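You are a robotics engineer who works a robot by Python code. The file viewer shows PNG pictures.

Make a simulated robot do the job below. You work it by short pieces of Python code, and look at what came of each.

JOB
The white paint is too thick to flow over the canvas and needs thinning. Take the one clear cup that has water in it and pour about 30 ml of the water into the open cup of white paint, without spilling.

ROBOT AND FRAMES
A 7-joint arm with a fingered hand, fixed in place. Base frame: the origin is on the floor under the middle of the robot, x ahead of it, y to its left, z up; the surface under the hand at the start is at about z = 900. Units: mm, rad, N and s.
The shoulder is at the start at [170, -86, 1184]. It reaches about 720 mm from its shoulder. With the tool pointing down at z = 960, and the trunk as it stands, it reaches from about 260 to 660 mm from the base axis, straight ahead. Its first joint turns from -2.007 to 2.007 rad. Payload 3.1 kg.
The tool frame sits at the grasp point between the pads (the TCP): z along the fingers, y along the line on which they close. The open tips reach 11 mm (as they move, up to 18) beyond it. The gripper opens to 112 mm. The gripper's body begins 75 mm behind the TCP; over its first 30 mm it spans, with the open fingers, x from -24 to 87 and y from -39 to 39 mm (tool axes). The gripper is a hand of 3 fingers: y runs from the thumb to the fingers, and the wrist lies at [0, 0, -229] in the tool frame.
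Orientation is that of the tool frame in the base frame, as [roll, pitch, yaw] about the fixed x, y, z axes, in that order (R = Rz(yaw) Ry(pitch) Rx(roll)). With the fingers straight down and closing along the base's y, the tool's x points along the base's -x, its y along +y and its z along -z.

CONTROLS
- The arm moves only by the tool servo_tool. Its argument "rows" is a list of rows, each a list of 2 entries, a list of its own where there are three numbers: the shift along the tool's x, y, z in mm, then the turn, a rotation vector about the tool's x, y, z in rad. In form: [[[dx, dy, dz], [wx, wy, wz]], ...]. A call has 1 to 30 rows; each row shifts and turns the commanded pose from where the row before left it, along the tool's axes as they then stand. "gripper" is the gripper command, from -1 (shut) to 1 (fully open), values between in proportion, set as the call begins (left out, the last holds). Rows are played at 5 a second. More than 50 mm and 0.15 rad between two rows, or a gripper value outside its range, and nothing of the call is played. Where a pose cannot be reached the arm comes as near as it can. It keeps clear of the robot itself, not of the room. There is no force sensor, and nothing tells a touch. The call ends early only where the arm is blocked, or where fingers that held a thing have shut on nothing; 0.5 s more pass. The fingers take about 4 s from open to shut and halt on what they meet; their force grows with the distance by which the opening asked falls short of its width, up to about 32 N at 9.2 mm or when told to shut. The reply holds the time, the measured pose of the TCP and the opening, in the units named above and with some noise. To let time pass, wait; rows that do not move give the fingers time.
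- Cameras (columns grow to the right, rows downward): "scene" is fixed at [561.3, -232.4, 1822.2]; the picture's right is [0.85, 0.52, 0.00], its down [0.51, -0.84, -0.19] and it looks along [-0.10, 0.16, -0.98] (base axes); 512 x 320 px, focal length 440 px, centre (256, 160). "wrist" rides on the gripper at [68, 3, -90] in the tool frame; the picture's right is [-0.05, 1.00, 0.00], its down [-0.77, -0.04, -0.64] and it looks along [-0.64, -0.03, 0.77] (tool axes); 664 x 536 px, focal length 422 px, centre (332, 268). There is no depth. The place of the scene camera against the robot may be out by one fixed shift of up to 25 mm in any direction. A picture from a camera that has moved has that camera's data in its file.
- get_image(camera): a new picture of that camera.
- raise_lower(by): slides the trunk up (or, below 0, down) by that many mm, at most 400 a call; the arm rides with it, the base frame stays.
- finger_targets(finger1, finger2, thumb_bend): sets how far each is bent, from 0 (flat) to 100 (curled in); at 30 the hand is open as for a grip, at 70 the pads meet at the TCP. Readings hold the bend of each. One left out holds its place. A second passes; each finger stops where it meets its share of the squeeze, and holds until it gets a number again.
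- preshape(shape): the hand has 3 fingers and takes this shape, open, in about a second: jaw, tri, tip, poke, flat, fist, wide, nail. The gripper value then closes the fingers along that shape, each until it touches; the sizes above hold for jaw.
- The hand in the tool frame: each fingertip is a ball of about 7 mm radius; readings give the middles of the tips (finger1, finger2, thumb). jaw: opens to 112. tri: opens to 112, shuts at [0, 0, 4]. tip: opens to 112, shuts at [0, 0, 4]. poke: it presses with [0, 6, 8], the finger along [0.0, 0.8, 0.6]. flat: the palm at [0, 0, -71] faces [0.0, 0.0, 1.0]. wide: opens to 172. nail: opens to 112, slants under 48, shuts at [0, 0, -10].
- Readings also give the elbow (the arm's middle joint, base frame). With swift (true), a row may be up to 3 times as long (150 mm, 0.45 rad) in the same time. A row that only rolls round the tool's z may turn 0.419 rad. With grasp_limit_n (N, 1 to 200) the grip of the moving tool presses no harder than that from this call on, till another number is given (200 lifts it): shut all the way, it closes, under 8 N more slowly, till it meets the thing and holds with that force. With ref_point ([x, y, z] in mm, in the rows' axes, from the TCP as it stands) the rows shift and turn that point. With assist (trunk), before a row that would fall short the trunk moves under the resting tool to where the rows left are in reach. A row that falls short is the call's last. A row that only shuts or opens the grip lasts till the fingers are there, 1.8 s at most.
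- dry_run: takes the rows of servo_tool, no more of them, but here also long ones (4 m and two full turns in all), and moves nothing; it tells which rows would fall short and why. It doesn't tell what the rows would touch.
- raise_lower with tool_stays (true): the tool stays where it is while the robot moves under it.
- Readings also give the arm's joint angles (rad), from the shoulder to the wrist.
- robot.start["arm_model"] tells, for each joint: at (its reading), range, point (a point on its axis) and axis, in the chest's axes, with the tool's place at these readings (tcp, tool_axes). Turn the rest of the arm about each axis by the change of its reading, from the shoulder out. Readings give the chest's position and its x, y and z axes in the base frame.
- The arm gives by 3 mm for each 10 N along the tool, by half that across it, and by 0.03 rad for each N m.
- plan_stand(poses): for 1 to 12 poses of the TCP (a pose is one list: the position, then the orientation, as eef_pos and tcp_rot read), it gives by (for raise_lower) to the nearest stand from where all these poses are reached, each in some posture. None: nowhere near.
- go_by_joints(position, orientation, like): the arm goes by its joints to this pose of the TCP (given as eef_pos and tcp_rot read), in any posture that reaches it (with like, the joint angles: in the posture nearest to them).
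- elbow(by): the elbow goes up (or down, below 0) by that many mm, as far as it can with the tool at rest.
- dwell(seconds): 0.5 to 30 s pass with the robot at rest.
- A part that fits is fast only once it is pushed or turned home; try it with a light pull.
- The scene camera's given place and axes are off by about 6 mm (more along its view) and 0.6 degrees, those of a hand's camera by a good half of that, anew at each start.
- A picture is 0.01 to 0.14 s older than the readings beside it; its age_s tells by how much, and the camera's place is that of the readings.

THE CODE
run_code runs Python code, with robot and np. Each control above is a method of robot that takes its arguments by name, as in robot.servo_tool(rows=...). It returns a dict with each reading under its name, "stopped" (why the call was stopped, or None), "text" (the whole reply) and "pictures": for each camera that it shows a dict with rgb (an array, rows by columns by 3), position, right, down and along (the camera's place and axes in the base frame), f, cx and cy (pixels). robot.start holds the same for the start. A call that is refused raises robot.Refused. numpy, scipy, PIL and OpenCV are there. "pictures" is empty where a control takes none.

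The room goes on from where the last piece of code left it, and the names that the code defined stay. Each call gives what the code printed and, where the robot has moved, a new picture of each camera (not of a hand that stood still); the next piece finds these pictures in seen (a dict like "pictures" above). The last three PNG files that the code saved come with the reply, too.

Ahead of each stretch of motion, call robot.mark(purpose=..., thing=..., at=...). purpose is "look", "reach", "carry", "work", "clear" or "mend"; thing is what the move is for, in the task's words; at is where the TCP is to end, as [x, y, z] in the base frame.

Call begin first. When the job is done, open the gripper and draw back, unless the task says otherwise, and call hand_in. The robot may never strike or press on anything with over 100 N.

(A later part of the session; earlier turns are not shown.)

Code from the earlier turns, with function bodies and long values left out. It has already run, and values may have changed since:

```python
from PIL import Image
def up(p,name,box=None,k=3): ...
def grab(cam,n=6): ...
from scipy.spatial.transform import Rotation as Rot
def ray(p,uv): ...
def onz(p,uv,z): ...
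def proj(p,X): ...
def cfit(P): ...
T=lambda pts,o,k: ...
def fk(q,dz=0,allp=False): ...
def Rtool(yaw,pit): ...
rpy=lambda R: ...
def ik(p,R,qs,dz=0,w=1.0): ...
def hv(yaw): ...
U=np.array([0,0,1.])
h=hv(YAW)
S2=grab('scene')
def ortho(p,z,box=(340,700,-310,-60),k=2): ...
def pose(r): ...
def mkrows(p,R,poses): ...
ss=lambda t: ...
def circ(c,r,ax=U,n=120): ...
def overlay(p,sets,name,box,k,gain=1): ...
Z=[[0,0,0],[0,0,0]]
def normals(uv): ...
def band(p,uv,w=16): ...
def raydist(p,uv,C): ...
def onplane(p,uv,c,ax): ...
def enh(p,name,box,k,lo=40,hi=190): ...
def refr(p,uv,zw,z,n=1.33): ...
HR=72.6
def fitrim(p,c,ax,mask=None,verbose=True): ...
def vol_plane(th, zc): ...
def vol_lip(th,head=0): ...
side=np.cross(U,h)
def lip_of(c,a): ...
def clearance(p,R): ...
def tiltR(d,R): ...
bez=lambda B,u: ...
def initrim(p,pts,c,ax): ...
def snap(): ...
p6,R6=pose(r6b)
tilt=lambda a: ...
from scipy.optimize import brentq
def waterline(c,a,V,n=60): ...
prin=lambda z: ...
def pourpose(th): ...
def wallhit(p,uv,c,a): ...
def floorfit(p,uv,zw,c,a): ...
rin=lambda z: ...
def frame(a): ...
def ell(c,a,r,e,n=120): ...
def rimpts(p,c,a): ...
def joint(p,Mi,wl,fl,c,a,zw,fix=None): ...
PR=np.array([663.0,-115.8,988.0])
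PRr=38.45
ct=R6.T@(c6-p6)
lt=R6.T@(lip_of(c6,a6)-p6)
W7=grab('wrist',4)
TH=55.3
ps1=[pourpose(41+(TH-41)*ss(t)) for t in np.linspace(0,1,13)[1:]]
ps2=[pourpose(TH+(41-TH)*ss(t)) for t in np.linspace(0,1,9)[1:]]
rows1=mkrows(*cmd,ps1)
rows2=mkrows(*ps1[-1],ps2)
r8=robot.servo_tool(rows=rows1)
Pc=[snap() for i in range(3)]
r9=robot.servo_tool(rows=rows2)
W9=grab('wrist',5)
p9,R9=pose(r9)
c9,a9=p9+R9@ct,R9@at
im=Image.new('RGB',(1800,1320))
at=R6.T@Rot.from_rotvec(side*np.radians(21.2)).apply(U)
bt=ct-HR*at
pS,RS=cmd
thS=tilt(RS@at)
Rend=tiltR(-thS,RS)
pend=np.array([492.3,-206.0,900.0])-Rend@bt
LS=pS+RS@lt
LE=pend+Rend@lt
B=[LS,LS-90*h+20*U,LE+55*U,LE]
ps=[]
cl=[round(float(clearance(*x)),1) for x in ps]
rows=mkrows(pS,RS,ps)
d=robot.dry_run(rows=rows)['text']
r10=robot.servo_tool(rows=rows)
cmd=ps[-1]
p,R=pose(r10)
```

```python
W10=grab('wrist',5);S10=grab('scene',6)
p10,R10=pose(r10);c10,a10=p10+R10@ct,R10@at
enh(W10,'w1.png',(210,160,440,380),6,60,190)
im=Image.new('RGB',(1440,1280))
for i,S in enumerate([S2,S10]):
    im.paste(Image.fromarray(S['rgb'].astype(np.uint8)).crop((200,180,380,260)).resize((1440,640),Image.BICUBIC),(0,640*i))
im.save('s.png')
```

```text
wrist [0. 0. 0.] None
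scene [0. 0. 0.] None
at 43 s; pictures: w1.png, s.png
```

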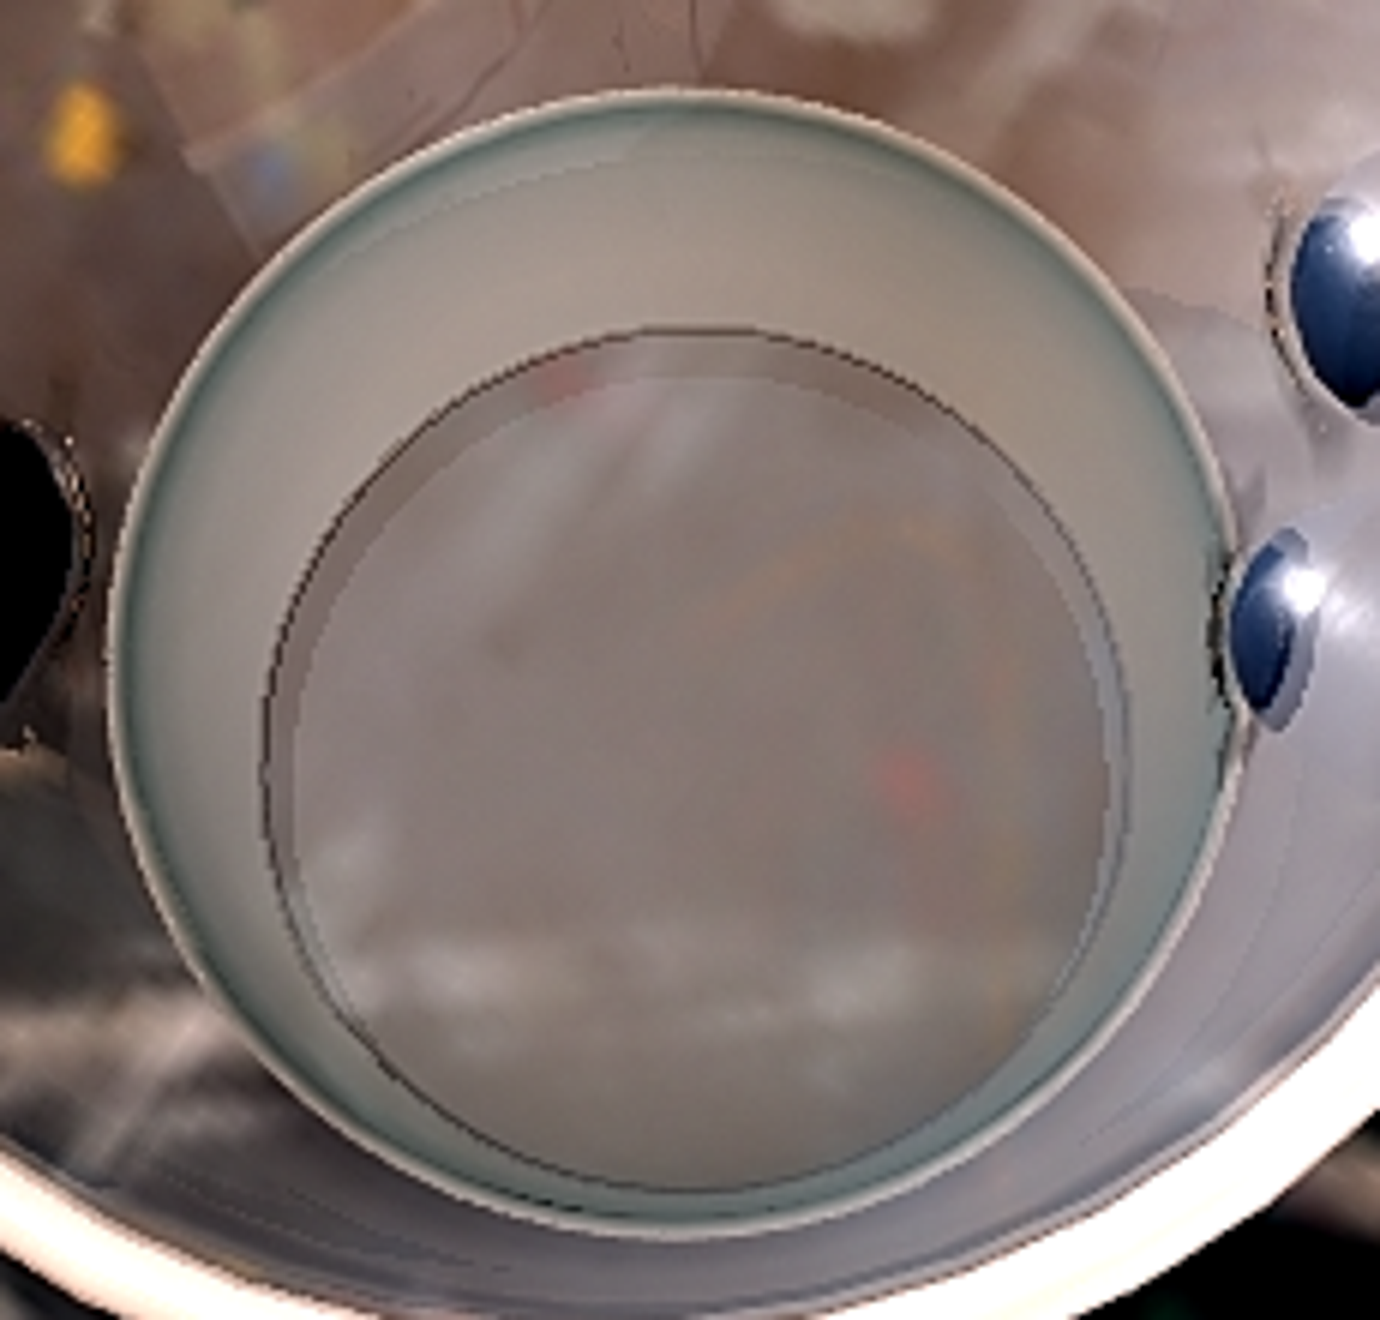

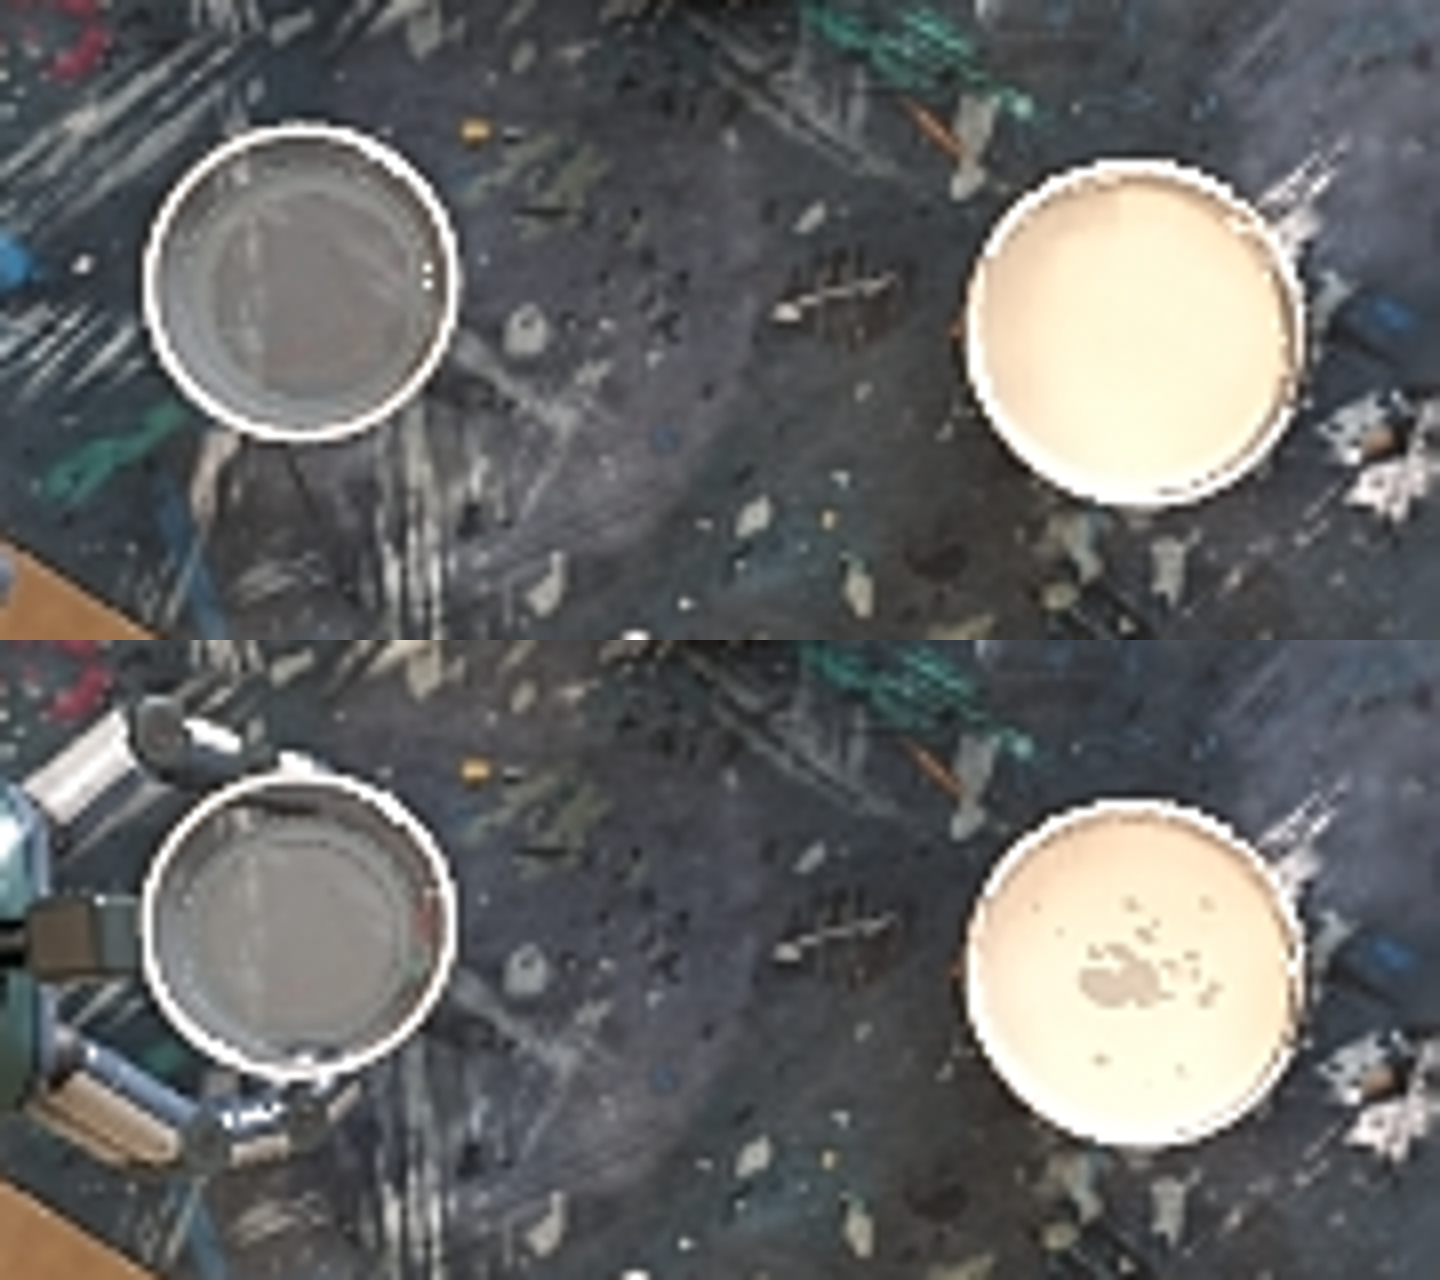

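```python
o=(210,160)
wl10=T([(680,85),(540,103),(400,160),(270,255),(170,395),(115,550),(108,700),(145,870),(230,1030),(360,1155),(520,1225),(680,1243),(840,1215),(1000,1135),(1130,1010),(1220,840),(1228,510),(1160,355),(1050,225),(900,128),(790,95)],o,6)
fl10=T([(700,329),(570,348),(450,405),(350,505),(288,630),(264,770),(290,910),(380,1055),(520,1158),(690,1192),(870,1155),(1010,1050),(1100,900),(1130,745),(1100,600),(1020,470),(915,385),(810,343)],o,6)
j10=joint(W10,rimpts(W10,c10,a10),wl10,fl10,c10,a10,931);print(j10[3])
```

```text
c [ 492.38 -206.33  974.27] tilt 2.22 side -0.56 e [0.56 0.68] zc 31.37 V 67.2 cost 73.7
[-0.1  -0.03  0.02  0.32  0.28  0.29  0.06 -0.06  0.14  0.36  0.28  0.18  0.09  0.06  0.09  0.13 -0.08 -0.25 -0.3  -0.12 -0.12  0.14  0.09 -0.01
 -0.41 -0.77 -0.69 -0.63 -0.44  0.05  0.13  0.19 -0.18 -0.4  -0.18 -0.18 -0.03  0.13  0.14]
at 43 s; pictures: none, as the robot has not moved
```

```python
pS,RS=cmd
pd=pS-1.0*U
pe=pS-85*h+65*U
robot.mark(purpose='carry',thing='clear cup with water',at=pd.tolist())
r=robot.servo_tool(rows=mkrows(pS,RS,[(pd,RS)]))
robot.mark(purpose='clear',thing='clear cup with water',at=pe.tolist())
r=robot.servo_tool(rows=[Z],gripper=1);print(r['finger_gap'],r['fingertips'],r['time'])
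assert r['finger_gap']>88
ps=[]
for t in np.linspace(0,1,8)[1:]:
    u=ss(t);ps.append(((1-u)**2*pd+2*u*(1-u)*(pd-50*h+15*U)+u*u*pe,RS))
r11=robot.servo_tool(rows=mkrows(pd,RS,ps));print(r11['text'])
W11=grab('wrist',4);up(W11,'w1.png',(200,0,460,200),5)
```

```text
111.5 [[10.2, 62.9, 4.1], [-9.4, 62.9, 4.7], [0.3, -63.7, 4.4]] 44.9
time: 46.8
eef_pos: [425.3, -259.0, 1013.9]
tcp_rot: [-3.136, -0.949, 0.608]
finger_gap: 111.5
shape: jaw
bend: [30.0, 30.0, 28.0]
fingertips: [[10.2, 62.9, 4.1], [-9.4, 62.9, 4.7], [0.3, -63.7, 4.4]]
joint angles: [0.639, 0.593, 0.791, 1.993, 1.086, 1.082, -1.175]
elbow: [236.0, -264.0, 1347.5]
joints allow a turn about the tool's z of: [4.189, -1.92]
trunk travel left (down, up): [-781.0, 209.0]
chest position: [-0.1, 1.9, 1206.4]
chest axes: [[1.0, 0.0, -0.0001], [0.0, 1.0, -0.0006], [0.0001, 0.0006, 1.0]]
wrist [0. 0. 0.] None
at 47 s; pictures: scene, wrist, w1.png
```

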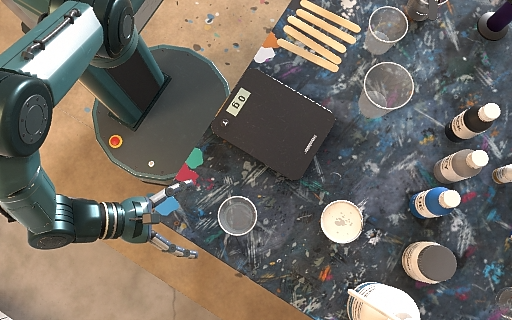

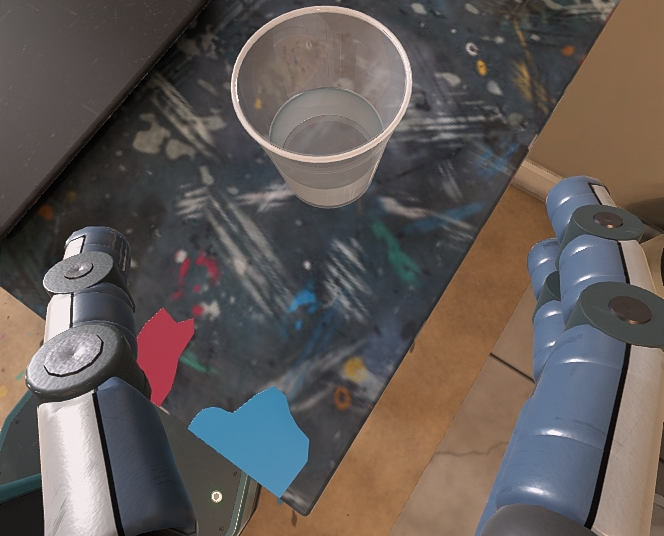

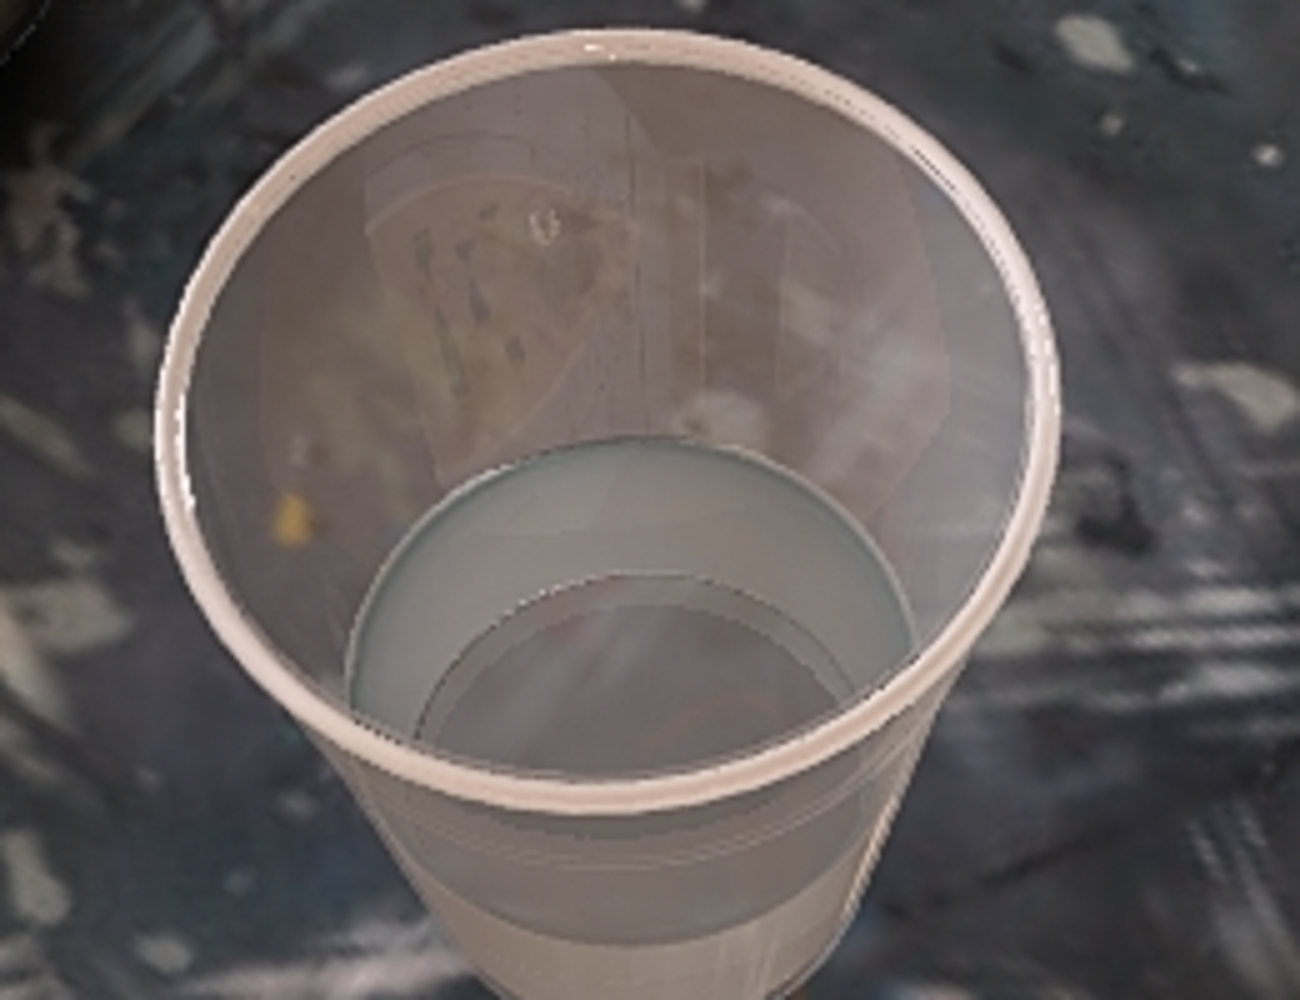

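```python
o=(200,0)
rm=T([(620,46),(780,72),(920,150),(1010,260),(1045,400),(1010,550),(920,680),(780,765),(610,797),(440,768),(300,690),(205,570),(171,430),(205,290),(310,165),(460,78)],o,5)
wl=T([(640,435),(520,456),(420,520),(360,610),(345,680),(760,452),(850,515),(905,600),(630,946),(520,928),(440,882),(740,930),(820,882)],o,5)
fl=T([(645,572),(550,593),(465,655),(418,730),(740,590),(810,635),(850,690)],o,5)
j=joint(W11,np.repeat(rm,3,0),wl,fl,np.array([492,-206.5,972.6]),U,931)
```

```text
c [ 494.8  -206.9   971.35] tilt 0.34 side -0.47 e [0.14 0.07] zc 31.29 V 67.0 cost 67.5
at 47 s; pictures: none, as the robot has not moved
```

Request:
hand_in()

```text
Handed in.
```

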